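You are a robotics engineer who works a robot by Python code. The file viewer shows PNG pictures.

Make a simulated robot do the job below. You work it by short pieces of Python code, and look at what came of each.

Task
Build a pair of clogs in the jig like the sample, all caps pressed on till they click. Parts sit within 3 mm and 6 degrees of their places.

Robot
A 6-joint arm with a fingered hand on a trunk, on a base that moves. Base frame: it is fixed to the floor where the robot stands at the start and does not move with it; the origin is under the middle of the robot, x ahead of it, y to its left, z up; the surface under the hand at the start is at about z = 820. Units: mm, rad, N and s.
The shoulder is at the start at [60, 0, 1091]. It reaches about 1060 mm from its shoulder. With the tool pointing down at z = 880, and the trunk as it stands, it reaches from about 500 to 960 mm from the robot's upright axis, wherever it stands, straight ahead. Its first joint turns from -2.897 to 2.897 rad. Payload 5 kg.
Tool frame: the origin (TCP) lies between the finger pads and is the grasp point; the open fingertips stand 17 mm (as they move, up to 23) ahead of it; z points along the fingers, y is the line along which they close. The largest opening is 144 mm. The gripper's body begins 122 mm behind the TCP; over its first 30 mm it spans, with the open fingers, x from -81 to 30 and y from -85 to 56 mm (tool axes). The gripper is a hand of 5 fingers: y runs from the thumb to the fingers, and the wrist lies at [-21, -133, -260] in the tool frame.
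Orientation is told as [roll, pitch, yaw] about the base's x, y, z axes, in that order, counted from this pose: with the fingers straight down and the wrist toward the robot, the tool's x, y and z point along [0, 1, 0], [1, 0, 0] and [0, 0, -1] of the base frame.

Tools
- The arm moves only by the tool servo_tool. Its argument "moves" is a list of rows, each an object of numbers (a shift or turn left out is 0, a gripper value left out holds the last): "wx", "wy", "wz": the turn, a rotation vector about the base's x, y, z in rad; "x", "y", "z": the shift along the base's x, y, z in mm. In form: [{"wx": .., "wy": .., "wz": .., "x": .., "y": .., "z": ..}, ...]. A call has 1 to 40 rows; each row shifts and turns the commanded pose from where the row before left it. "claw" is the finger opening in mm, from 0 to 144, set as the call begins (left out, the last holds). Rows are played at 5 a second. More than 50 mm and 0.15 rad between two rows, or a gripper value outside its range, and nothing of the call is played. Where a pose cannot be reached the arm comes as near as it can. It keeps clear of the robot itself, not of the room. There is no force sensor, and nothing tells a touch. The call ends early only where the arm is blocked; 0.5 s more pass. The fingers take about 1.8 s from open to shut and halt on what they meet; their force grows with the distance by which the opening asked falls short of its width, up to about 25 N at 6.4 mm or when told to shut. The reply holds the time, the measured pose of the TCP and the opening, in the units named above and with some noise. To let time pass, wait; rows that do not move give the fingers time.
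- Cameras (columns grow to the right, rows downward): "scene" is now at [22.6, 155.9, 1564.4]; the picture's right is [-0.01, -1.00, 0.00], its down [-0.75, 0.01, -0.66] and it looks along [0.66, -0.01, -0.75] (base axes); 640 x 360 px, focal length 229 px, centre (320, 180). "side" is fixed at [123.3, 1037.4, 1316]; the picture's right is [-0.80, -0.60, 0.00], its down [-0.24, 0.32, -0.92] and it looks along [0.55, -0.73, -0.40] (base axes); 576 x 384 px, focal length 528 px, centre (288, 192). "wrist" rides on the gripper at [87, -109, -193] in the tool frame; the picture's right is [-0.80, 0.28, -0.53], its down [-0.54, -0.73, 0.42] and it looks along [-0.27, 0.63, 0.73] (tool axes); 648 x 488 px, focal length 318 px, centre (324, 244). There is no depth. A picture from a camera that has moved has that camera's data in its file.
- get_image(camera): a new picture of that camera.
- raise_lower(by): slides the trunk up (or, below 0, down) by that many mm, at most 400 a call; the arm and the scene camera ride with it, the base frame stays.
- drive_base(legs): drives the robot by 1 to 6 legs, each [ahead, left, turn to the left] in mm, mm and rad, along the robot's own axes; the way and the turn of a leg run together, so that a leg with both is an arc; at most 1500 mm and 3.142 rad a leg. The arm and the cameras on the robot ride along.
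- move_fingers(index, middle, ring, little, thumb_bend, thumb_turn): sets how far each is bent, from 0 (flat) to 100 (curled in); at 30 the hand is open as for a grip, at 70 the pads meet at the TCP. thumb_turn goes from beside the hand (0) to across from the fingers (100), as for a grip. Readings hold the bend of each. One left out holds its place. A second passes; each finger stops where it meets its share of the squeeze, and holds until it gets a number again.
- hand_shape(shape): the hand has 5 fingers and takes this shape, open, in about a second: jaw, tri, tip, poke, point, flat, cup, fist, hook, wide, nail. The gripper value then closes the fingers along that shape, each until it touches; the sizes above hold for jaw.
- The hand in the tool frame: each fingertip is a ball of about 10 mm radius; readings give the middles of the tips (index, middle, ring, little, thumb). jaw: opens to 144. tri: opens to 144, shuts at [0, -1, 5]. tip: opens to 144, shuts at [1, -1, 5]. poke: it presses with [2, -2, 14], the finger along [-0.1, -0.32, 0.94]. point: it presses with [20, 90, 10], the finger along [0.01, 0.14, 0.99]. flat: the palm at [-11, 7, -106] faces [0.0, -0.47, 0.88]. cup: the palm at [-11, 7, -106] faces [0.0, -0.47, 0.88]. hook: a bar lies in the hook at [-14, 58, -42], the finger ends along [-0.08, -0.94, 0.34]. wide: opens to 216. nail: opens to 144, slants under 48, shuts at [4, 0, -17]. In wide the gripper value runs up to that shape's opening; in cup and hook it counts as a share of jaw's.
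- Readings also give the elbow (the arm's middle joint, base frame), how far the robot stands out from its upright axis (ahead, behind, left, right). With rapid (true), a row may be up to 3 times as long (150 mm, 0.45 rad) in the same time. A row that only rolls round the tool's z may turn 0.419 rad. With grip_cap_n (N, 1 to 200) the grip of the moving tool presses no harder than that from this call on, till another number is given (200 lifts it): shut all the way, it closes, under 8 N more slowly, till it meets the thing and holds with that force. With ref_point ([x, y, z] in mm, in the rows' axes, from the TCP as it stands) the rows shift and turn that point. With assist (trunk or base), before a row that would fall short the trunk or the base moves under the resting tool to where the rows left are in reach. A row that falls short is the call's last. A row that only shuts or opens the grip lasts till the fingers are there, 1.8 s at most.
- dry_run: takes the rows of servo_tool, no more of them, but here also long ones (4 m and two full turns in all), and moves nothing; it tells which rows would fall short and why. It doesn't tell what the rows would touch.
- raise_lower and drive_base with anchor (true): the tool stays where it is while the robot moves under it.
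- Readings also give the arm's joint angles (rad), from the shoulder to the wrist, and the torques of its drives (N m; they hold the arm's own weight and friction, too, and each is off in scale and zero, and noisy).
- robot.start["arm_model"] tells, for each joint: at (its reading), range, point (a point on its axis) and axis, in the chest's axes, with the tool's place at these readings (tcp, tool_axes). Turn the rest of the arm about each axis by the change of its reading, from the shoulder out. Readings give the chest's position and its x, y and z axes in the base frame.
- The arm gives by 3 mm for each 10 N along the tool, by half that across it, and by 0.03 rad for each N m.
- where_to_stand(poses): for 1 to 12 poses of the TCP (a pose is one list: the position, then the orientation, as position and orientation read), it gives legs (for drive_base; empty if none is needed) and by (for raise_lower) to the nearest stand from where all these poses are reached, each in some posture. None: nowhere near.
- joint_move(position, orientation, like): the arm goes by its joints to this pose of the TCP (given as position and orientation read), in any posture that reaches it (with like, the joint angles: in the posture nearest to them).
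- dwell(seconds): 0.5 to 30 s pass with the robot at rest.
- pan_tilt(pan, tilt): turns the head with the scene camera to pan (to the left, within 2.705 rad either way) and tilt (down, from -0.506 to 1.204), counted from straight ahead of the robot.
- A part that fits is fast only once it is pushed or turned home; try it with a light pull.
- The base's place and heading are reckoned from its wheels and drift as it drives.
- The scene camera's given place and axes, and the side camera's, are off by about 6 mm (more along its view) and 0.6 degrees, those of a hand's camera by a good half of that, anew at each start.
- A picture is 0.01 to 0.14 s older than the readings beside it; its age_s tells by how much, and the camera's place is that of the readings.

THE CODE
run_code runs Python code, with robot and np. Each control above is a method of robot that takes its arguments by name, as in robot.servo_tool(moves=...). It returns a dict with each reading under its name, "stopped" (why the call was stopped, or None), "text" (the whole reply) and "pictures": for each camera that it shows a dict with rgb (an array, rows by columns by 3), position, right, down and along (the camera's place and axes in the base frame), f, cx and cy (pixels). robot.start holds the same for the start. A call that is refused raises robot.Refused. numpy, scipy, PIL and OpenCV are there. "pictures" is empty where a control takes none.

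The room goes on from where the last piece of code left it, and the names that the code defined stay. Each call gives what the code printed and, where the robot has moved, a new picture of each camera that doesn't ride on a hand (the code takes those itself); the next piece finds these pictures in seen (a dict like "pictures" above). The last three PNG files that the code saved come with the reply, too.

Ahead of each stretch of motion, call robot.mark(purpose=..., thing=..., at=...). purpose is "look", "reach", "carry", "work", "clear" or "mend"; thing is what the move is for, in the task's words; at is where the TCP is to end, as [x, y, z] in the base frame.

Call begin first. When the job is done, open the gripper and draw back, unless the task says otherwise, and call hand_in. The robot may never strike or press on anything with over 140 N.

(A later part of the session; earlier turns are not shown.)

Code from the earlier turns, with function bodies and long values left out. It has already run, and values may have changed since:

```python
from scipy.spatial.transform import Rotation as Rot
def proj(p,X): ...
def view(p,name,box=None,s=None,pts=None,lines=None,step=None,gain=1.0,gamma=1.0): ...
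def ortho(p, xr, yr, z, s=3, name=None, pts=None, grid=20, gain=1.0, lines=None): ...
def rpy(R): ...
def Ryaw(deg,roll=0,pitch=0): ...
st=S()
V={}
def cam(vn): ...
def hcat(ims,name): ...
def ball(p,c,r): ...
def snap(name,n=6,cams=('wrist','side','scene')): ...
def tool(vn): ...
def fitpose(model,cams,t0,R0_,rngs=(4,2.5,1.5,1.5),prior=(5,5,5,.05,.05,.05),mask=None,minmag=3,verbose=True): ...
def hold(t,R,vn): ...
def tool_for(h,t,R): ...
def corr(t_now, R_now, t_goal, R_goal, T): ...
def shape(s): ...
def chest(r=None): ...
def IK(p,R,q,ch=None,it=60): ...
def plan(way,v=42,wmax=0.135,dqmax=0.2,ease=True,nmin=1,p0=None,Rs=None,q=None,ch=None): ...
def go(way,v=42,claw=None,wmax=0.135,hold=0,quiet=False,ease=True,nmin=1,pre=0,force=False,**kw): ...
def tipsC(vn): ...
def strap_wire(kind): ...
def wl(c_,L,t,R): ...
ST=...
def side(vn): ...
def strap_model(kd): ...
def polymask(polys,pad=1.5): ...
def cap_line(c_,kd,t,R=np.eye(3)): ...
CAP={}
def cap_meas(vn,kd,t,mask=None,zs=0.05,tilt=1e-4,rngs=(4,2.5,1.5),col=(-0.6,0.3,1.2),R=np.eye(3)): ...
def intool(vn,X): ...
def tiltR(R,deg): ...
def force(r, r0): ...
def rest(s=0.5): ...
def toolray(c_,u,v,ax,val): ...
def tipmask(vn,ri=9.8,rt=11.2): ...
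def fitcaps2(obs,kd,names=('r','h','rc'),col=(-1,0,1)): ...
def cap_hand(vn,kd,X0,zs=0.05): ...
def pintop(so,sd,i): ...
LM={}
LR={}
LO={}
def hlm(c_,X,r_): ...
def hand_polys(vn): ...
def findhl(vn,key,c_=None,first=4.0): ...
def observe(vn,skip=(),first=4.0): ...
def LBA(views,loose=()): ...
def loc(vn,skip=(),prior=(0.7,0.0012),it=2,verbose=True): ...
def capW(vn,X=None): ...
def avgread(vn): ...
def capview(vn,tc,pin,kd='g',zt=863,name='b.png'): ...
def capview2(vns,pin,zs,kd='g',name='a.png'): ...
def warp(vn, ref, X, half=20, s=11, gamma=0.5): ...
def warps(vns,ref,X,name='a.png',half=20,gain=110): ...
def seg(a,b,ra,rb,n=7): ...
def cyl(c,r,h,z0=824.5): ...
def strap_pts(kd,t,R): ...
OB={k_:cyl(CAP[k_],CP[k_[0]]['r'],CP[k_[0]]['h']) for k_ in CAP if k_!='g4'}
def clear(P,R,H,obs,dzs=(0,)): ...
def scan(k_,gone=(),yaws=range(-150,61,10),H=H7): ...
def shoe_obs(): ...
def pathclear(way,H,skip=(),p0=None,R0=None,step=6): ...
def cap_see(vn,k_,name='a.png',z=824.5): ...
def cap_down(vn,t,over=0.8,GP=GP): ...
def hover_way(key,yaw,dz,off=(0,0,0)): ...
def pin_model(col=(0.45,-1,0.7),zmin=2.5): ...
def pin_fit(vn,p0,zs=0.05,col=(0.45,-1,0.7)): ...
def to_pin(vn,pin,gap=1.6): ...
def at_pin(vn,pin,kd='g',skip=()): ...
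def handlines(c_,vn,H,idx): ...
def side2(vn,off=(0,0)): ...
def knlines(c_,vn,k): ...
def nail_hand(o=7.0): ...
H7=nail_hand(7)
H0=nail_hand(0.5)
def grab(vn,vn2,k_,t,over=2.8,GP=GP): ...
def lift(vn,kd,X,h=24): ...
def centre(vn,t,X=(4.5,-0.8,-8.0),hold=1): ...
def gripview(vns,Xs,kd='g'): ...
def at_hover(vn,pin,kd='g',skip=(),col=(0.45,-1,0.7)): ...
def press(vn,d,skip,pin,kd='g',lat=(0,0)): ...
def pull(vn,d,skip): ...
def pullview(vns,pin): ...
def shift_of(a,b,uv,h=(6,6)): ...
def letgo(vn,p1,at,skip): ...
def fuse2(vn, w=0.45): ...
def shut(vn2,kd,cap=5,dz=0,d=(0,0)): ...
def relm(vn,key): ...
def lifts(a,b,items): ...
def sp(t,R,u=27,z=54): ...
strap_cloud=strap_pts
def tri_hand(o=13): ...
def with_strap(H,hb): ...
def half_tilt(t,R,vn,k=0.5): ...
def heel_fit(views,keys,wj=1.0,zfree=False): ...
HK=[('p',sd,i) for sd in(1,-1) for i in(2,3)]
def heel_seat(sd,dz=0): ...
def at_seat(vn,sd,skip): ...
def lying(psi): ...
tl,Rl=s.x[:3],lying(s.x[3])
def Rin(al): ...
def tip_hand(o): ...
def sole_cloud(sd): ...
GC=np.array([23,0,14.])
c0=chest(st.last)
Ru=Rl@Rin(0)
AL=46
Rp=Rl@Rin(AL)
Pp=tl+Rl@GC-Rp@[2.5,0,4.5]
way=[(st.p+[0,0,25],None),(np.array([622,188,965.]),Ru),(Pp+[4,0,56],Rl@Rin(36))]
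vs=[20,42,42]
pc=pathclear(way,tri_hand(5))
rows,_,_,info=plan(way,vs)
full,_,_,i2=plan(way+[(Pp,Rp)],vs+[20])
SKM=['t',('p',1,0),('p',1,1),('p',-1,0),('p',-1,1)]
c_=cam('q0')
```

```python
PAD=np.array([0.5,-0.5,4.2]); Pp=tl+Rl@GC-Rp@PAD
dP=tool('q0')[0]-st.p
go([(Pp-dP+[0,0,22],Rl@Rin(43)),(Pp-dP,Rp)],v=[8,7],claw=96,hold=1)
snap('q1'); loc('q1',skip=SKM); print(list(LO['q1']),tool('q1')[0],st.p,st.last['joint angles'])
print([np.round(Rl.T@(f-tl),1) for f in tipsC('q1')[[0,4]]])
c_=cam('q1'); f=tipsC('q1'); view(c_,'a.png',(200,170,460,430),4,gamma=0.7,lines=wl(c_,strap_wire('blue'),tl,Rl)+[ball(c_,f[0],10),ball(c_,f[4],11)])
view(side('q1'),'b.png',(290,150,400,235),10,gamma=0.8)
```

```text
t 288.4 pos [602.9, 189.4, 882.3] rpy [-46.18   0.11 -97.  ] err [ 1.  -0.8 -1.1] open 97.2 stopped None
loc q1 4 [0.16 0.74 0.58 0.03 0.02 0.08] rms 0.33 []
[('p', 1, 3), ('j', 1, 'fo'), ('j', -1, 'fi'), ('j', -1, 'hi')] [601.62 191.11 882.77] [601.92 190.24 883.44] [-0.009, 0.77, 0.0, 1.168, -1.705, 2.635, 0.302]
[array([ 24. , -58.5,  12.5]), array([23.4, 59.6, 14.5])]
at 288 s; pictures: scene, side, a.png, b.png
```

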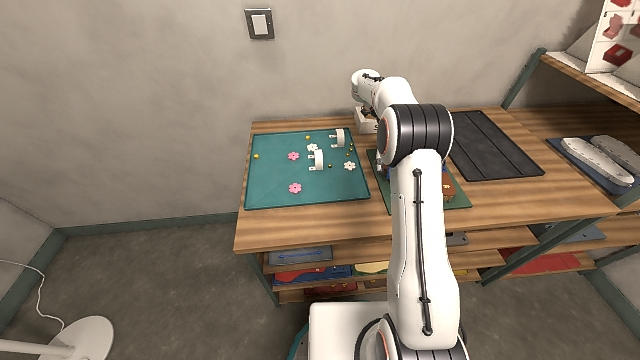

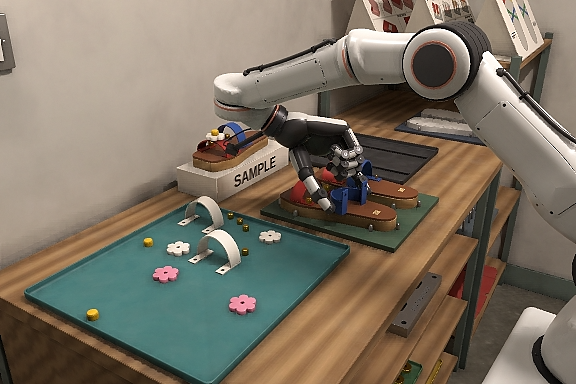

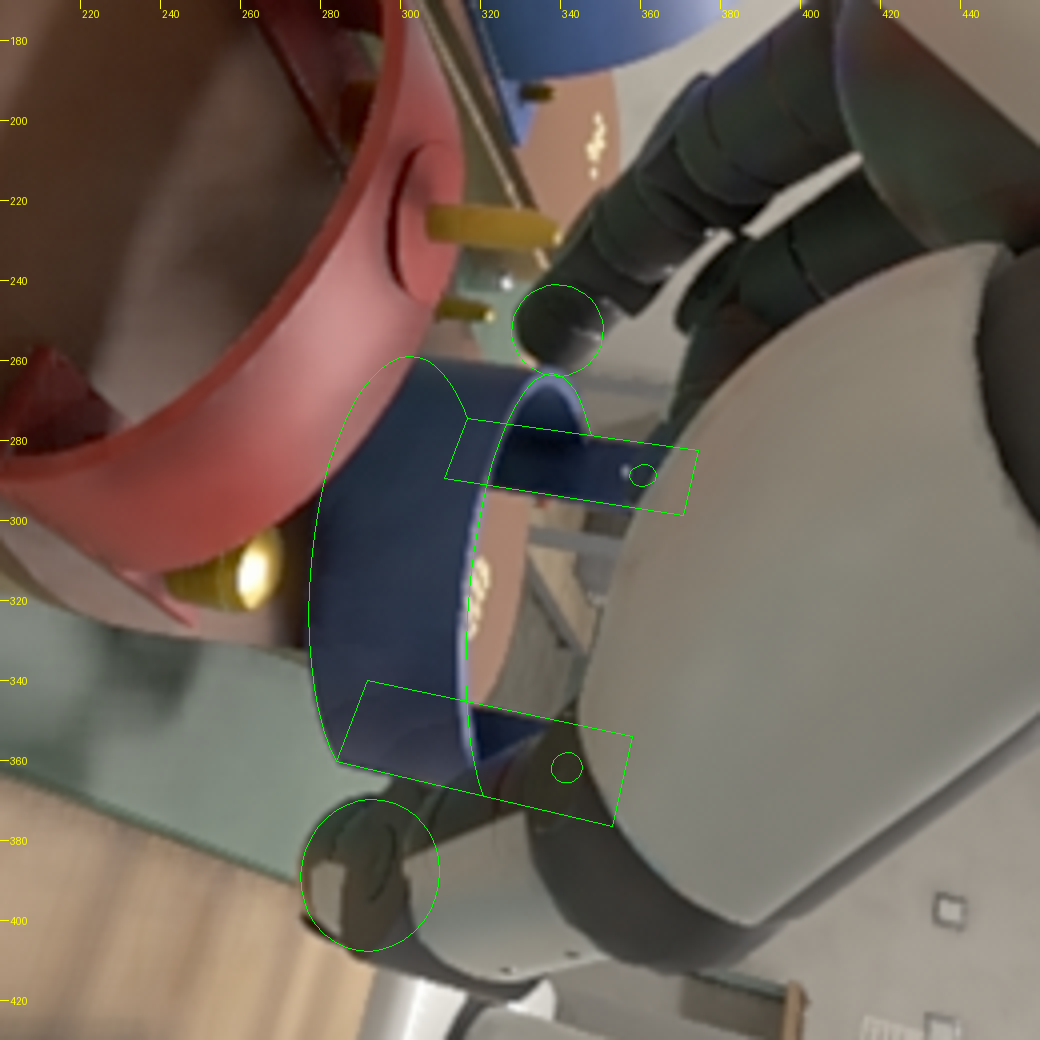

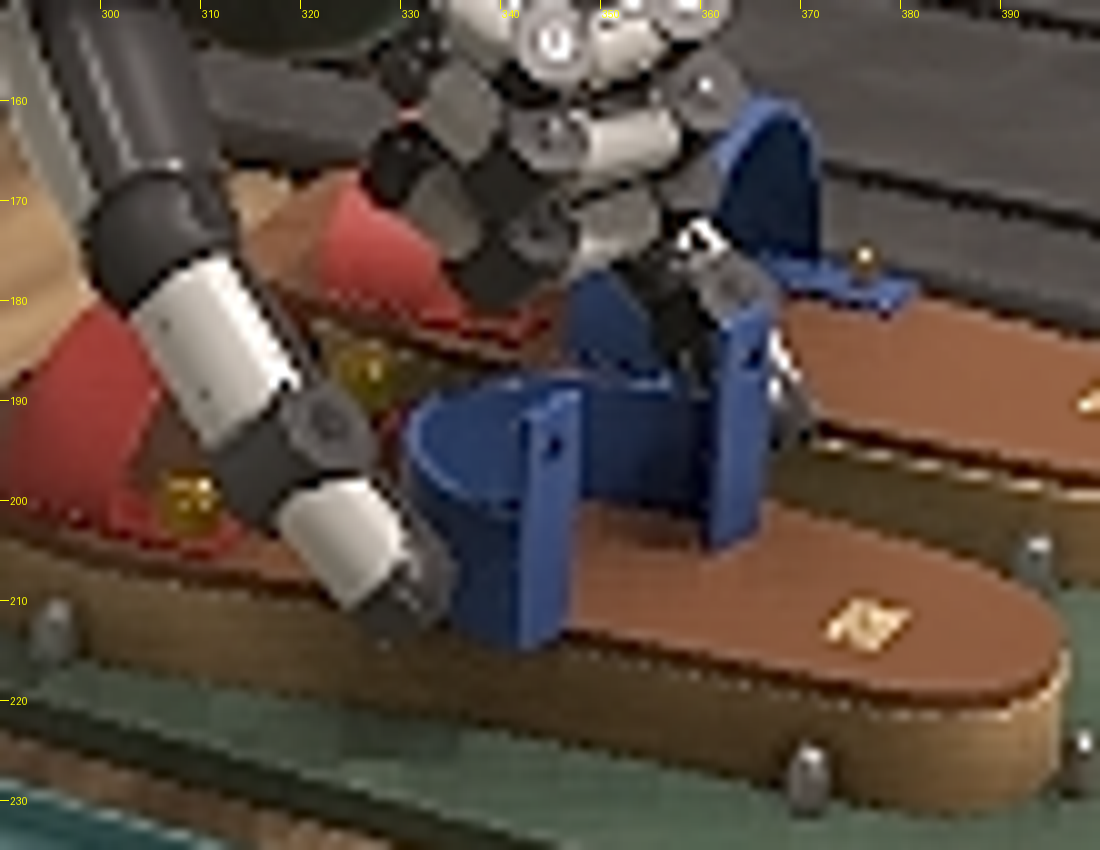

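```python
r=go([(st.p+[0.7,0,0],None)],claw=60,grip_cap_n=10,hold=4); print(r['fingertips'][0],r['fingertips'][4])
snap('q2'); loc('q2',skip=SKM)
r=go([(st.p+[0,0,7],None)],v=3.5,ease=False,hold=1); print(r['fingertips'][0],r['fingertips'][4])
snap('q3'); loc('q3',skip=SKM)
h0=hold(tl,Rl,'q1'); ims=[]; im2=[]
for vn in('q2','q3'):
    T_,Q=tool(vn); t,R=T_+Q@h0[0],Q@h0[1]; c_=cam(vn)
    ims.append(view(c_,None,(260,230,390,410),5.2,gamma=0.6,lines=wl(c_,strap_wire('blue'),t,R))); sv=side2(vn,(1.1,0.4)); im2.append(view(sv,None,(320,170,380,225),11.5,gamma=0.8,lines=wl(sv,strap_wire('blue'),t,R)))
hcat(ims,'a.png'); hcat(im2,'b.png')
```

```text
t 290.5 pos [602.8, 189.3, 882.4] rpy [-46.07  -0.17 -96.83] err [ 0.2 -0.9 -1. ] open 69.6 stopped None
[0.0, 42.7, 5.9] [0.3, -49.4, 4.5]
loc q2 3 [-0.09  0.77  0.67  0.04  0.01  0.07] rms 0.31 []
t 291.3 pos [604.1, 189.4, 888.8] rpy [-46.12  -0.06 -96.72] err [ 1.5 -0.8 -1.6] open 69.6 stopped None
[0.0, 42.7, 5.9] [0.3, -49.4, 4.5]
loc q3 4 [-0.27  0.65  0.62  0.05 -0.    0.04] rms 0.25 []
at 291 s; pictures: scene, side, a.png, b.png
```

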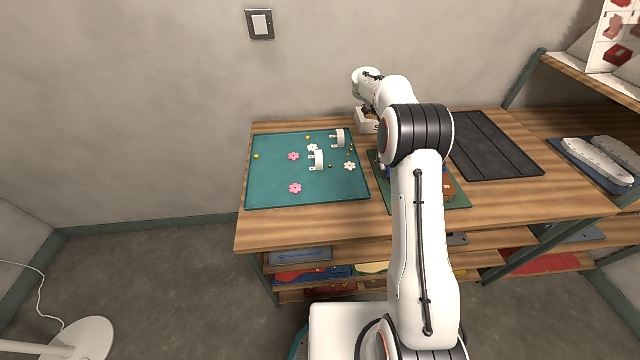

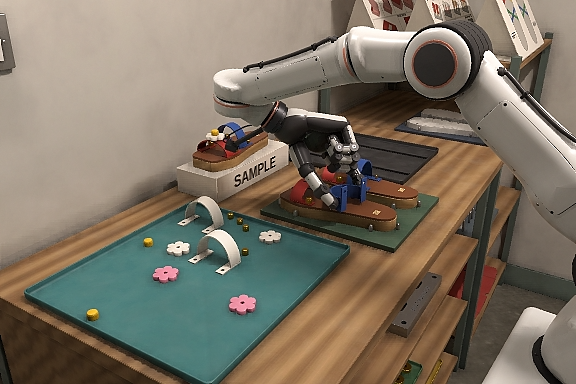

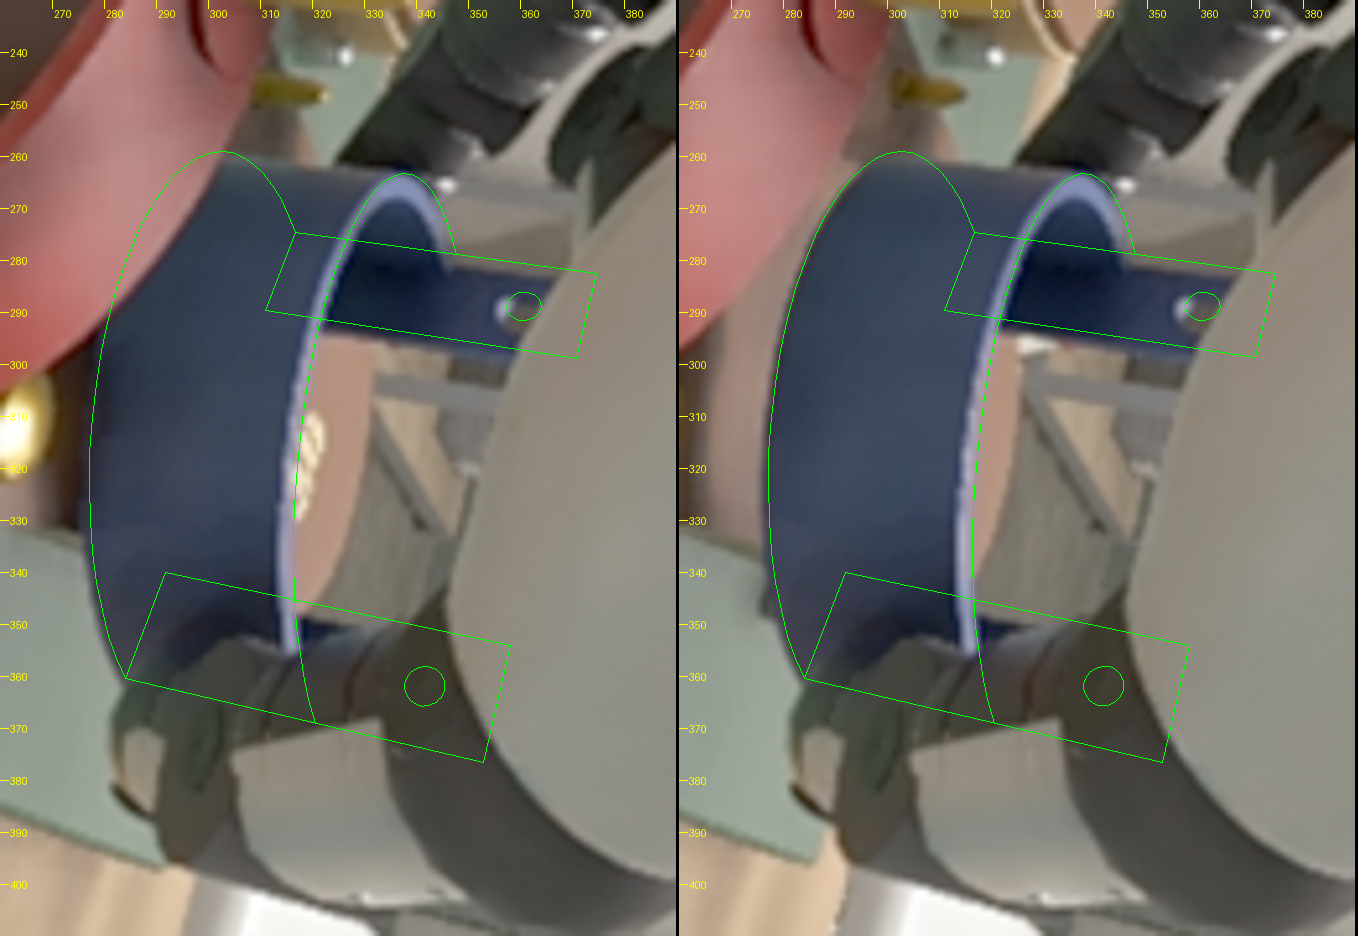

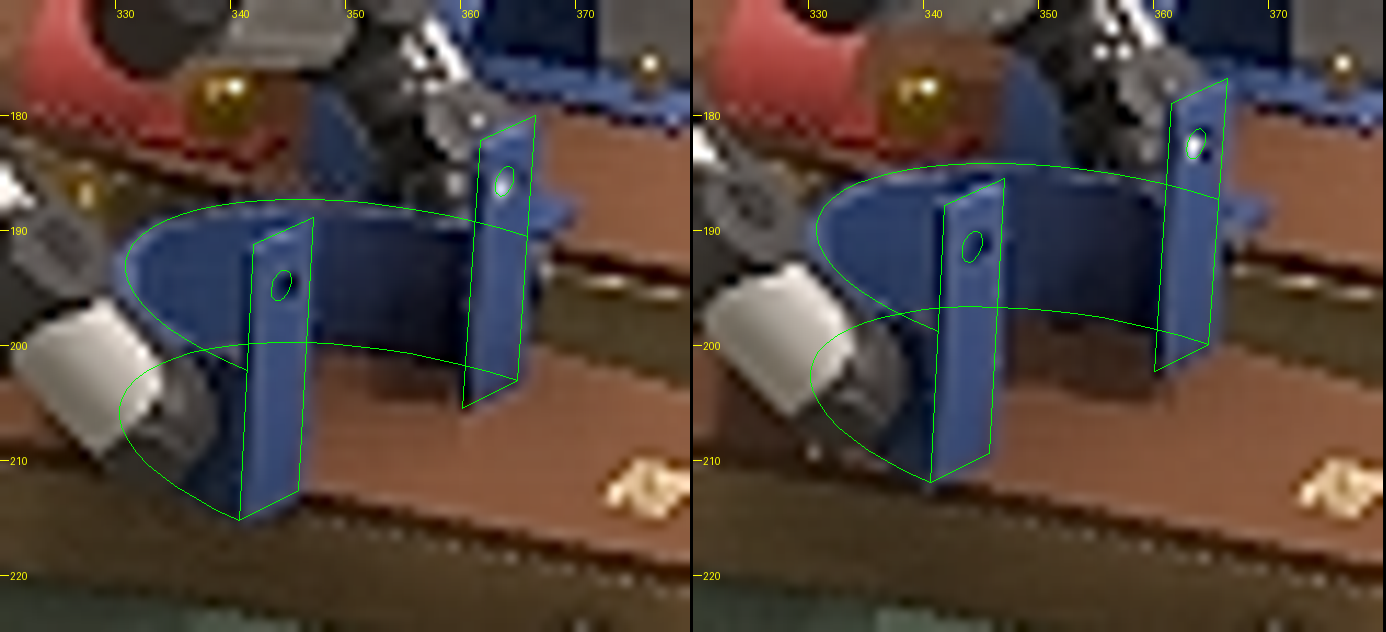

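```python
def tipmask2(vn):
    c_=cam(vn); f=tipsC(vn); th=proj(c_,f[4])
    P=np.array([(648,140),(420,145),(400,225),(372,262),(360,296),(350,325),(343,346),(316,356),(300,350),(280,358),(276,385),(300,410),(400,412),(497,330),(648,488)],np.float32)
    return polymask([P],1.0)
def blue_model2(cp):
    # outline only: outer edges against the background, and the hole
    return strap_model('blue')(cp)
def strap_hand2(vn,t,R,prior=(2,2,2,0.03,0.03,0.03),rngs=(4,2.5,1.5)):
    return fitpose(strap_model('blue'),[cam(vn)],t,R,mask=tipmask2(vn),prior=prior,rngs=rngs,minmag=3)
T_,Q=tool('q3'); t,R=T_+Q@h0[0],Q@h0[1]; t1,R1=strap_hand2('q3',t+R@[0.5,1.5,0],R)
print('change in strap frame',R.T@(t1-t),np.degrees(Rot.from_matrix(R.T@R1).as_rotvec()),[np.round(R1.T@(f-t1),1) for f in tipsC('q3')[[0,4]]])
c_=cam('q3'); sv=side2('q3',(1.1,0.4))
hcat([view(c_,None,(260,240,390,390),6,gamma=0.6,lines=wl(c_,strap_wire('blue'),t1,R1)),view(sv,None,(320,170,375,225),11,gamma=0.8,lines=wl(sv,strap_wire('blue'),t1,R1))],'a.png')
```

```text
fit [584.78 194.67 908.92] rpy [ -3.18  89.6  -10.38] n 31 med px 0.15 sd [0.94 0.5  0.42 0.4  0.43 0.51]
change in strap frame [ 0.74  1.32 -0.5 ] [ 0.32 -0.37 -0.03] [array([ 23.4, -44.4,  13.6]), array([22.9, 47.7, 14.4])]
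at 291 s; pictures: a.png
```

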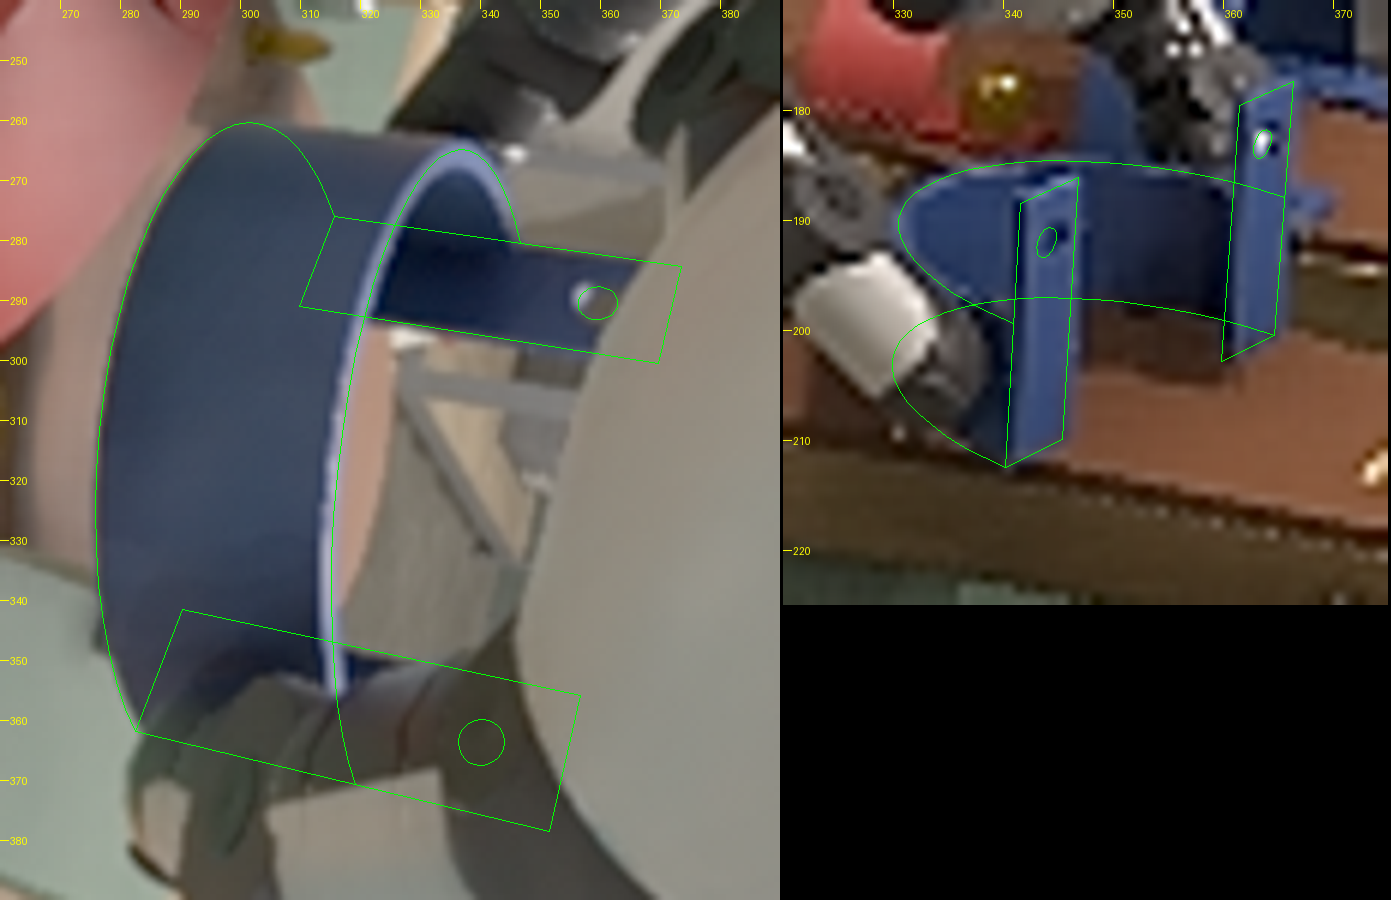

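```python
hb=hold(t1,R1,'q3'); OB.pop('lying')
def seat_tilt(dz,res):
    t,R=heel_seat(1,dz); return t,R@Rot.from_euler('y',res,degrees=True).as_matrix()
for res in(0,2,4):
    Ph,Rh=tool_for(hb,*seat_tilt(21,res))
    Rm=st.R@Rot.from_rotvec(Rot.from_matrix(st.R.T@Rh).as_rotvec()*0.06).as_matrix()
    way=[(st.p+[0,0,16],Rm),(Ph+[-4,1,9],Rh),(Ph,None)]; vs=[6,20,6]
    rows,_,_,info=plan(way,vs,wmax=0.11); pc=pathclear(way,with_strap(tip_hand(36),hb)); print(res,Ph,info,pc,robot.dry_run(moves=rows)['text'][:60])
```

```text
0 [630.05 178.26 899.68] {'n': 20, 'err': np.float64(0.0), 'q6': np.float64(0.69), 'marg': np.float64(0.08), 'q': array([ 0.  , -0.18,  2.48, -1.69,  0.69,  2.82])} [(np.float64(5.7), 'sole1'), (np.float64(5.1), 'pin13'), (np.float64(11.5), 'pin13')] every row is in reach
fingertips at the last pose, as now be
2 [630.65 178.31 898.99] {'n': 20, 'err': np.float64(0.0), 'q6': np.float64(0.7), 'marg': np.float64(0.11), 'q': array([-0.  , -0.17,  2.46, -1.62,  0.7 ,  2.72])} [(np.float64(5.7), 'sole1'), (np.float64(4.9), 'pin13'), (np.float64(11.6), 'pin13')] every row is in reach
fingertips at the last pose, as now be
4 [631.23 178.35 898.28] {'n': 19, 'err': np.float64(0.0), 'q6': np.float64(0.71), 'marg': np.float64(0.13), 'q': array([-0.  , -0.17,  2.43, -1.55,  0.71,  2.63])} [(np.float64(5.7), 'sole1'), (np.float64(4.6), 'pin13'), (np.float64(11.6), 'pin13')] every row is in reach
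fingertips at the last pose, as now be
at 291 s; pictures: scene, side
```

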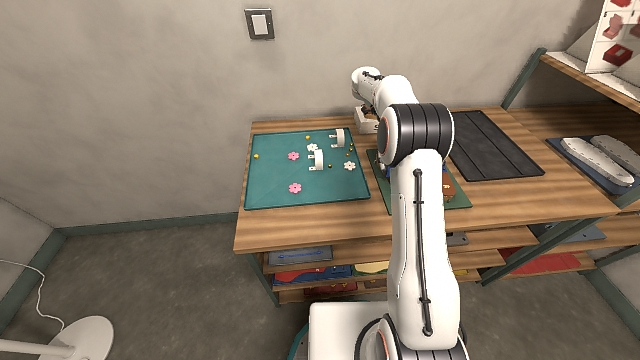

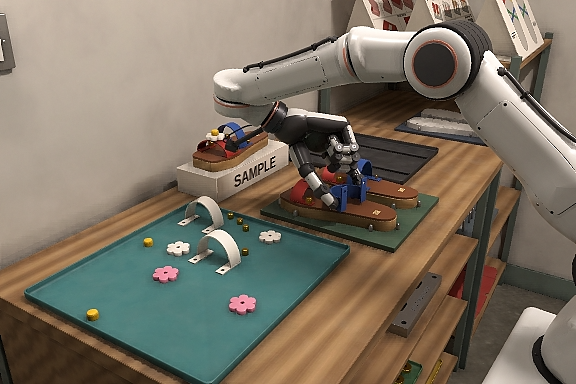

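```python
RES=2; Ph,Rh=tool_for(hb,*seat_tilt(21,RES))
Rm=st.R@Rot.from_rotvec(Rot.from_matrix(st.R.T@Rh).as_rotvec()*0.04).as_matrix()
way=[(st.p+[0,0,19],Rm),(Ph+[-4,1,11],Rh),(Ph,None)]; vs=[6,20,6]
robot.mark(purpose='mend',thing='blue strap',at=(Ph-[0,0,20]).tolist())
go(way,v=vs,wmax=0.11,hold=1)
SKN=['t',('p',1,0),('p',1,1),('p',-1,0),('p',-1,1),('p',1,2),('p',1,3)]
snap('q4'); loc('q4',skip=SKN); print(list(LO['q4']),st.last['joint angles'],st.last['opening'])
T_,Q=tool('q4'); t,R=strap_hand2('q4',T_+Q@hb[0],Q@hb[1],prior=(1.5,1.5,1.5,0.02,0.02,0.02)); print(hold(t,R,'q4')[0]-hb[0])
c_=cam('q4'); view(c_,'a.png',(100,100,460,480),2.8,gamma=0.7,lines=wl(c_,strap_wire('blue'),t,R),pts=[proj(c_,hlm(c_,LM[k_],LR[k_])) for k_ in LM])
sv=side2('q4',(1.1,0.3)); view(sv,'b.png',(305,160,385,220),14,gamma=0.8,lines=wl(sv,strap_wire('blue'),t,R)+[cap_line(sv,'pin',LM[('p',1,i)]-[0,0,8]) for i in(2,3)])
```

```text
t 295.8 pos [630.8, 178.0, 897.9] rpy [ 41.31  -0.34 -85.54] err [ 0.1 -0.3 -1.1] open 69.2 stopped None
loc q4 4 [ 0.36  0.79  0.62 -0.   -0.01  0.03] rms 0.32 []
[('j', 1, 'fo'), ('j', 1, 'ho'), ('j', 1, 'h'), ('j', -1, 'fi')] [-0.005, -0.168, 0.0, 2.452, -1.614, 0.702, 2.723] 69.2
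fit [610.67 179.08 880.84] rpy [0.82 3.3  4.08] n 34 med px 0.23 sd [0.3  0.33 0.58 0.48 0.56 0.39]
[ 0.26  0.33 -0.05]
at 296 s; pictures: scene, side, a.png, b.png
```

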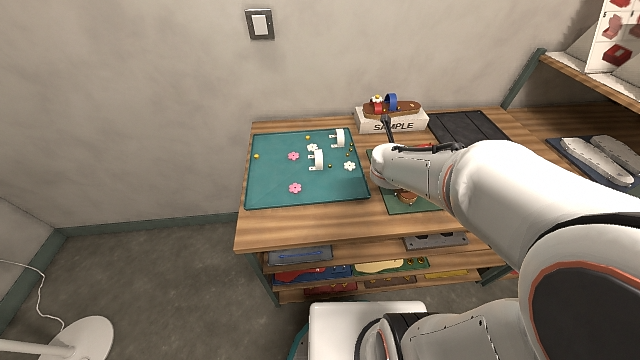

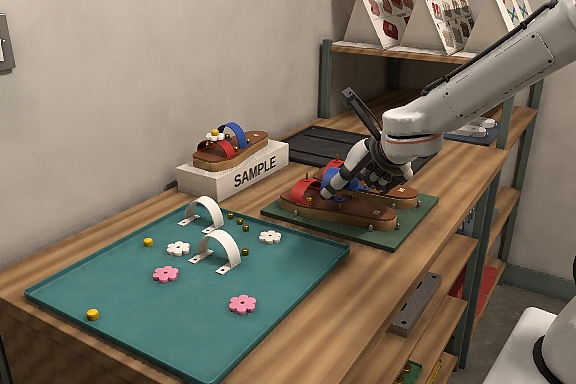

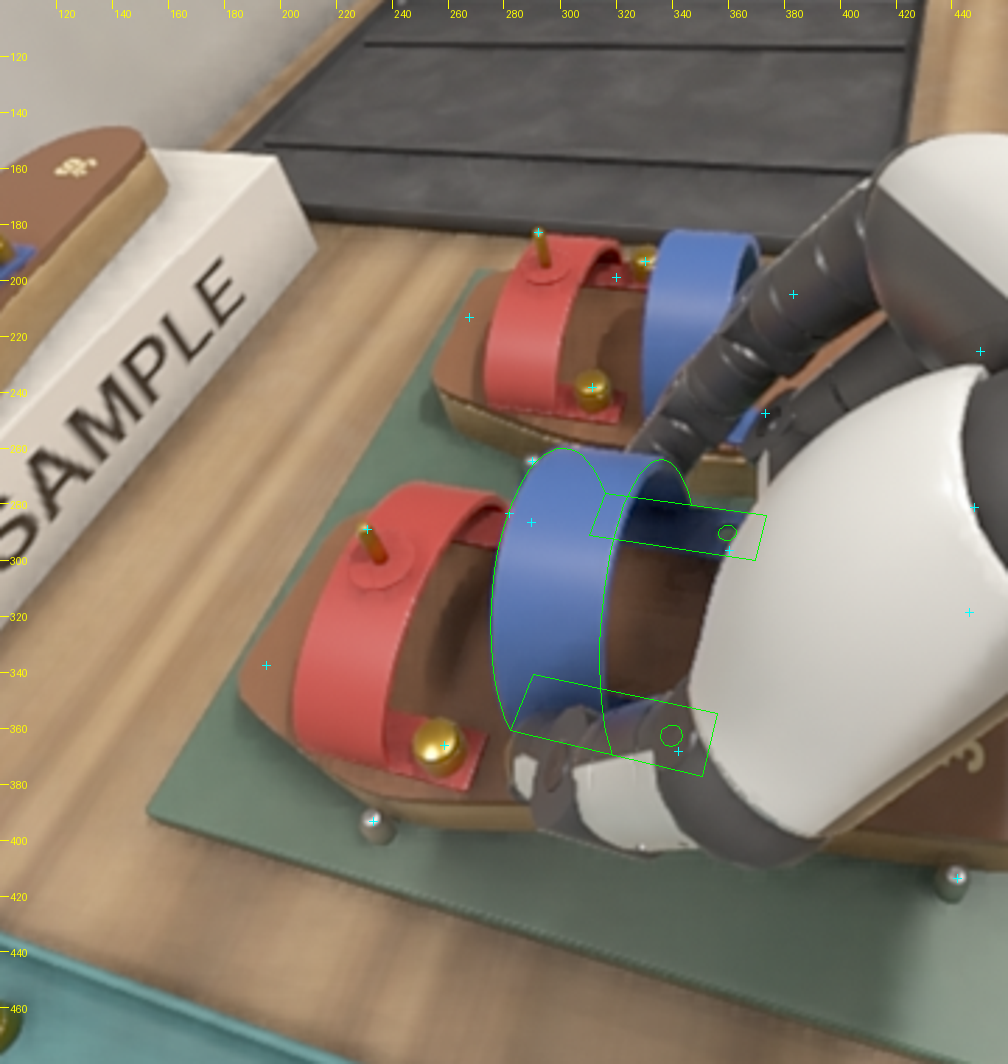

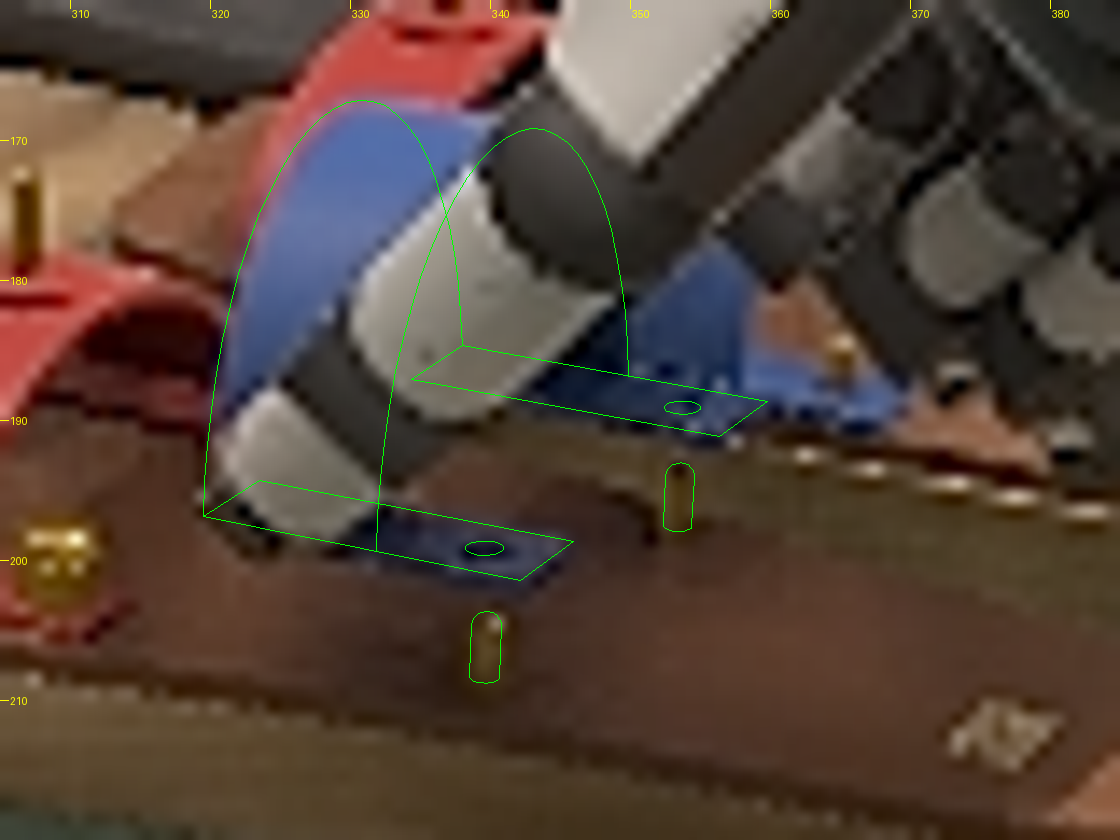

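```python
h4=hold(t,R,'q4'); hb=((hb[0]*0.3+h4[0]*0.7),(Rot.from_matrix(hb[1])*Rot.from_rotvec(0.7*Rot.from_matrix(hb[1].T@h4[1]).as_rotvec())).as_matrix())
t,R=T_+Q@hb[0],Q@hb[1]
P,Rr=corr(t,R,*seat_tilt(14.0,2.0),T_); print(P-st.p,np.degrees(rpy(Rr)))
go([(P,Rr)],v=4,hold=1)
def at_seat2(vn):
    snap(vn); loc(vn,skip=SKN); c_=cam(vn); T_,Q=tool(vn); t,R=strap_hand2(vn,T_+Q@hb[0],Q@hb[1],prior=(1,1,1,0.015,0.015,0.015),rngs=(3,2,1.5))
    hs=[t+R@[0,s_*31.3,0] for s_ in(1,-1)]; print('holes-pins',[np.round(h-LM[('p',1,i)]-[0,0,2],2) for h,i in zip(hs,(2,3))],V[vn]['read']['opening'])
    X=LM[('p',1,3)]; uv=proj(c_,X); a=view(c_,None,(uv[0]-14,uv[1]-14,uv[0]+14,uv[1]+14),20,gamma=0.45,lines=wl(c_,strap_wire('blue'),t,R)+[ball(c_,X,2.0)])
    sv=side2(vn,(1.1,0.3)); b=view(sv,None,(325,180,365,214),18,gamma=0.55,lines=wl(sv,strap_wire('blue')[2:],t,R)); hcat([a,b],'a.png')
    hcat([view(c_,None,(uv[0]-14,uv[1]-14,uv[0]+14,uv[1]+14),20,gamma=0.45),view(sv,None,(325,180,365,214),18,gamma=0.55)],'b.png'); return t,R
t,R=at_seat2('q5')
```

```text
[-0.41 -0.49 -5.42] [ 42.38  -0.86 -85.12]
t 296.8 pos [630.7, 177.9, 891.8] rpy [ 42.11  -0.86 -85.31] err [ 0.5  0.1 -1.8] open 69.2 stopped None
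loc q5 4 [ 0.22 -0.45 -0.05 -0.01  0.02  0.03] rms 0.64 [(('j', 1, 'ho'), [-1.6, -0.5])]
fit [610.41 177.27 874.1 ] rpy [-0.32  2.07  3.69] n 34 med px 0.19 sd [0.25 0.28 0.45 0.36 0.25 0.32]
holes-pins [array([ 0.38, -1.07,  1.01]), array([-0.57, -1.15,  1.4 ])] 69.2
at 297 s; pictures: scene, side, a.png, b.png
```

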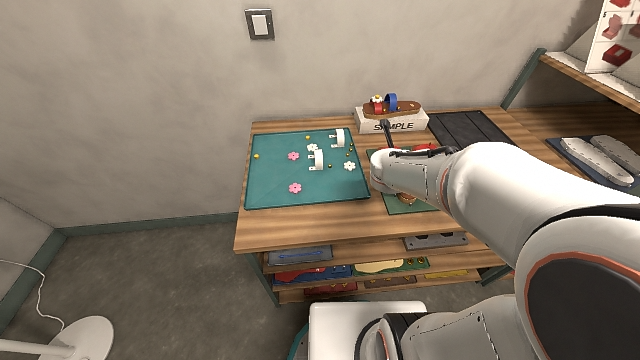

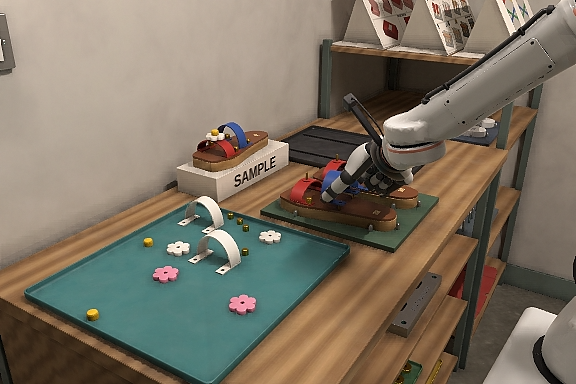

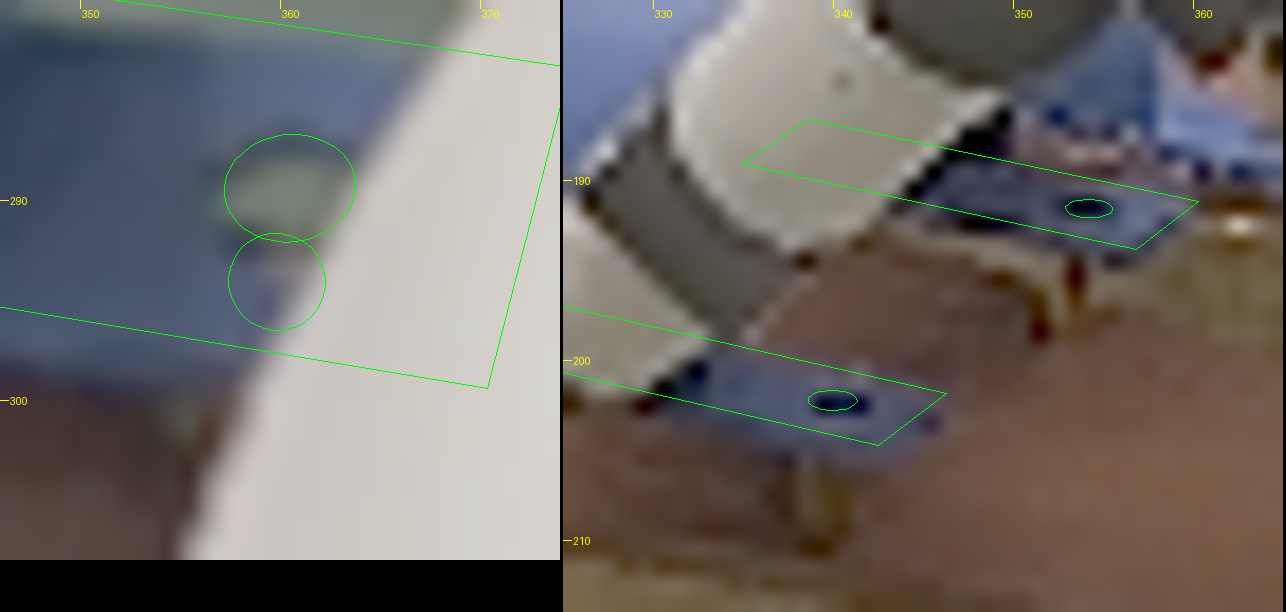

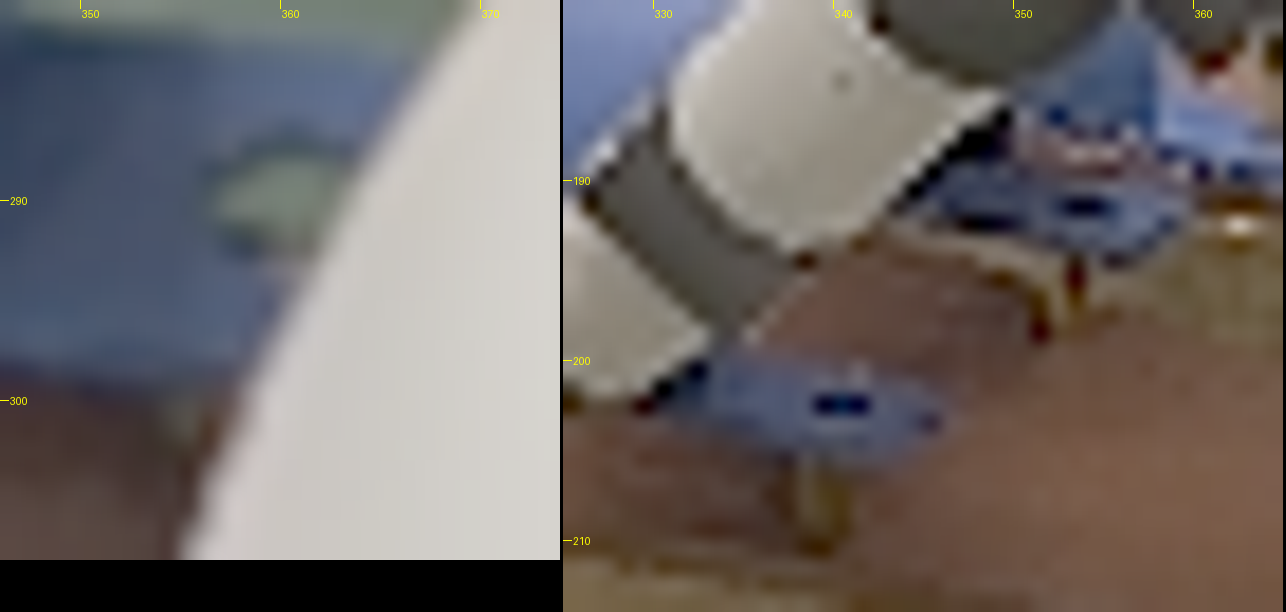

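```python
r0=st.last
r=go([(st.p+[0.5,0.5,-1.0],None),(st.p+[0.5,0.5,-11.0],None)],v=[1,2.6],ease=False,hold=1); print(force(r,r0))
t,R=at_seat2('q6')
```

```text
t 298.5 pos [631.3, 178.4, 881.0] rpy [ 42.11  -0.86 -85.31] err [ 0.6  0.1 -1.6] open 69.2 stopped None
(array([ 4.15, -0.45, -2.2 ]), -0.11326663247258724)
loc q6 4 [0.04 0.08 0.14 0.   0.02 0.01] rms 0.42 [(('j', 1, 'ho'), [-0.8, 0.0]), (('j', 1, 'h'), [0.8, -0.2])]
fit [610.24 178.07 863.02] rpy [0.65 1.63 3.21] n 31 med px 0.1 sd [0.25 0.26 0.41 0.39 0.36 0.36]
holes-pins [array([ 0.49, -0.25, -9.54]), array([ -1.02,  -0.37, -10.21])] 69.2
at 299 s; pictures: scene, side, a.png, b.png
```

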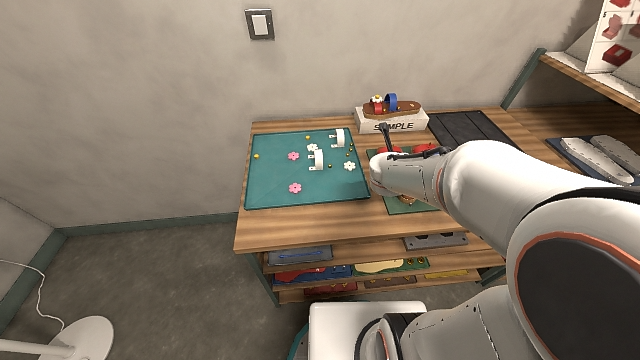

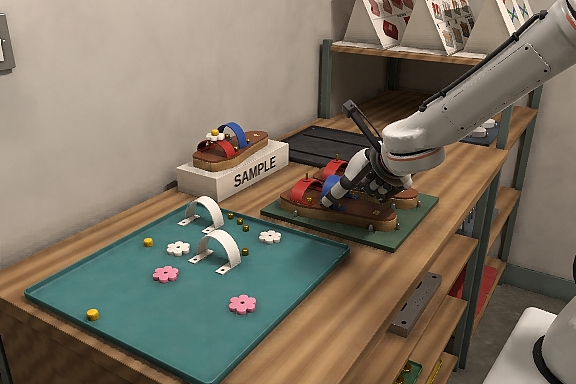

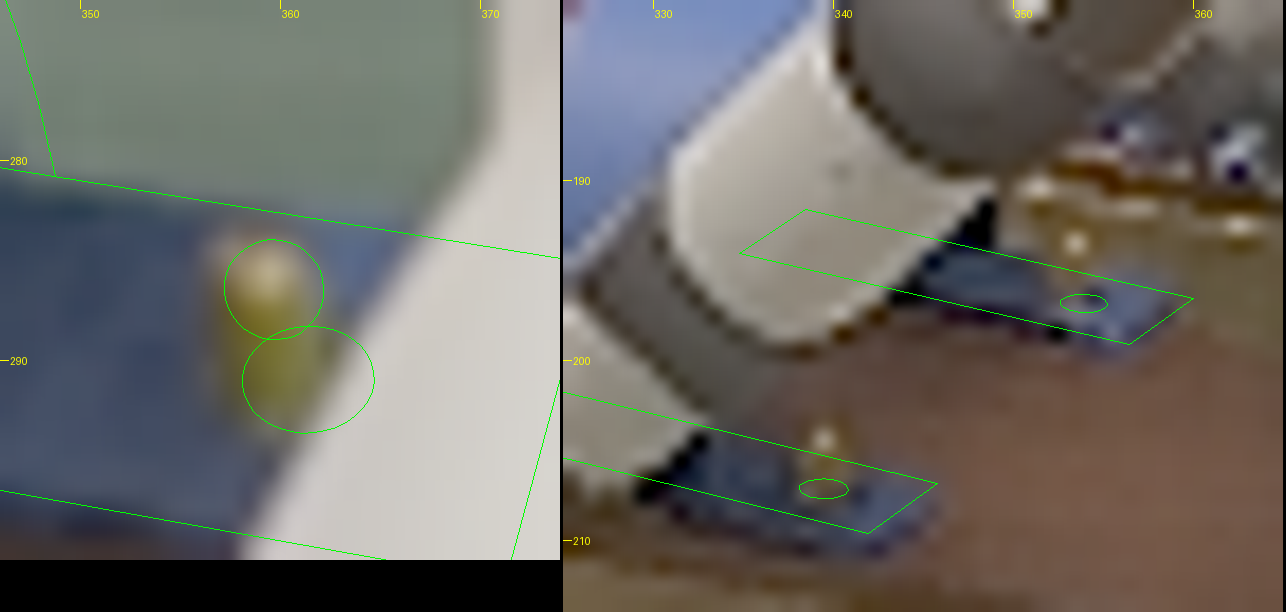

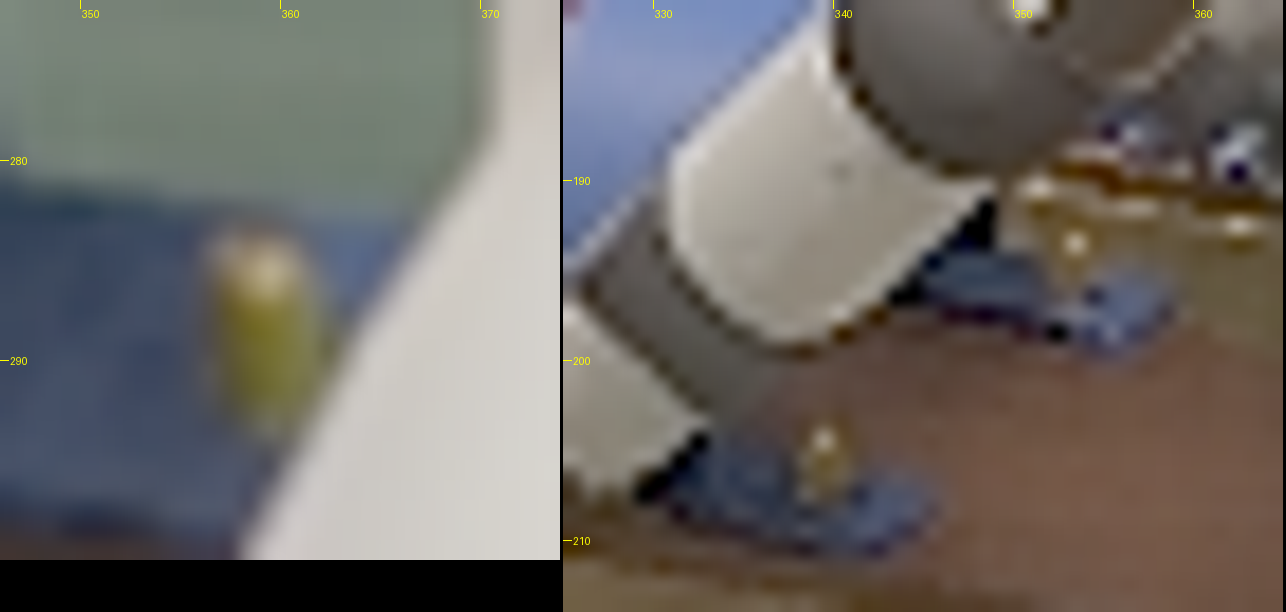

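```python
OB['blue1']=strap_cloud('blue',*heel_seat(1,1)); OB['blue-1']=strap_cloud('blue',*heel_seat(-1,1))
OB['g5']=cyl(CAP['g5'],5.85,12)
def band_only(X): return X[X[:,2]>866.5]
OBH={k_:(band_only(v_) if k_.startswith('blue') else v_) for k_,v_ in OB.items() if not k_.startswith('sole')}
for key in HK:
    s=''
    for y in range(-105,-59,5):
        R=Ryaw(y); P=np.r_[LM[key][:2],864]-R@[4.8,-1.3,-7]; obs={a:b for a,b in OBH.items() if a!='pin%d%d'%key[1:]}
        d,w=clear(P,R,H0,obs,(0,10,20,30,40)); d2,w2=clear(P,R,H7,obs,(3,10,20,30,40)); s+=f' {y}:{d:.1f}/{d2:.1f}{w2}'
    print(key,s)
ch0=chest(st.last)
scan('g5',yaws=range(-150,61,5)); scan('g6',gone=['g5'],yaws=range(-150,91,5)); scan('g7',gone=['g5','g6'],yaws=range(-150,91,2)); scan('g8',gone=['g5','g6','g7'],yaws=range(-150,91,2))
```

```text
('p', 1, 2)  -105:0.8/4.5blue1 -100:1.9/5.7blue1 -95:3.1/6.0blue1 -90:2.8/3.7blue1 -85:-1.5/-0.7blue1 -80:-5.4/-5.0blue1 -75:-9.0/-8.4blue1 -70:-10.9/-9.8blue1 -65:-10.7/-9.6blue1 -60:-11.4/-10.1blue1
('p', 1, 3)  -105:-11.6/-12.5blue1 -100:-8.8/-9.6blue1 -95:-4.9/-5.3blue1 -90:-0.9/-0.9blue1 -85:3.2/2.4blue-1 -80:1.7/-0.8blue-1 -75:0.4/-2.7blue-1 -70:0.5/-2.4blue-1 -65:-0.0/-1.2blue-1 -60:-1.2/0.3blue-1
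('p', -1, 2)  -105:-3.8/-6.6blue1 -100:-3.1/-6.1blue1 -95:-0.7/-3.0blue1 -90:2.6/1.1blue1 -85:-1.1/-0.3blue-1 -80:-5.1/-4.6blue-1 -75:-8.7/-8.1blue-1 -70:-10.6/-9.9blue-1 -65:-10.7/-9.8blue-1 -60:-11.8/-10.1blue-1
('p', -1, 3)  -105:-11.7/-12.3blue-1 -100:-9.1/-10.0blue-1 -95:-5.3/-5.7blue-1 -90:-1.3/-1.3blue-1 -85:2.8/3.1blue-1 -80:3.5/5.5blue-1 -75:2.4/6.5blue-1 -70:1.2/5.3blue-1 -65:0.1/4.0blue-1 -60:-1.1/2.7blue-1
g5  -40:0w2(m0.6,q6 0.9) -35:3w2(m0.6,q6 0.8) -30:5w2(m0.6,q6 0.7) -25:7w2(m0.5,q6 0.7) -20:9w2(m0.5,q6 0.6) -15:11w2(m0.5,q6 0.5) -10:12w2(m0.5,q6 0.4) -5:14w2(m0.5,q6 0.4) 0:14w2(m0.5,q6 0.3) 5:10w2(m0.5,q6 0.3) 10:5w2(m0.5,q6 0.3) 15:1w2(m0.5,q6 0.3)
g6  -135:1w1(m0.5,q6 2.4) -130:2rim(m0.6,q6 2.3) -125:1rim(m0.7,q6 2.2)
g7 
g8
at 299 s; pictures: none, as the robot has not moved
```

```python
c_=cam('o1'); ST['w1']=fitpose(lambda cp:[(X,n3,t3,(-1,-0.7,-0.7),w_) for X,n3,t3,_,w_ in strap_model('blue')(cp)],[cam('o1'),cam('p2'),cam('o2')],*ST['w1'],prior=(4,4,0.2,1e-4,1e-4,.08),rngs=(5,3,2,1.5),minmag=5)
ST['w2']=fitpose(lambda cp:[(X,n3,t3,(-1,-0.7,-0.7),w_) for X,n3,t3,_,w_ in strap_model('blue')(cp)],[cam('o1')],*ST['w2'],prior=(4,4,0.2,1e-4,1e-4,.08),rngs=(5,3,2,1.5),minmag=5)
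def rimline(dy,z): return np.array([[x,305+(x-741)*0.1+dy,z] for x in np.linspace(650,870,12)])
ims=[]
for vn,box in(('o1',(40,140,200,290)),('p2',(150,110,310,260))):
    c_=cam(vn); ims.append(view(c_,None,box,4.4,gamma=0.8,lines=[proj(c_,rimline(0,832.5)),proj(c_,rimline(0,824.5))]+wl(c_,strap_wire('blue'),*ST['w1'])))
hcat(ims,'a.png')
ims=[]
for vn in('o1','p2','j0'):
    c_=cam(vn); ims.append(ortho(c_,(730,830),(290,345),832.5,8,grid=10,gain=1.3,lines=[rimline(0,832.5)]))
hcat(ims,'b.png')
print([cam(v)['position'] for v in('o1','p2','j0')])
```

```text
fit [829.19 393.4  826.04] rpy [ -0.    -0.   -84.52] n 139 med px 0.24 sd [0.09 0.06 0.11 0.   0.   0.16]
fit [706.88 480.1  824.78] rpy [ -0.   -0.  -85.9] n 61 med px 0.25 sd [0.09 0.04 0.11 0.   0.   0.12]
[array([ 676.79,  460.51, 1128.04]), array([ 501.31,  249.09, 1117.16]), array([ 755.02,  342.03, 1063.23])]
at 299 s; pictures: a.png, b.png
```

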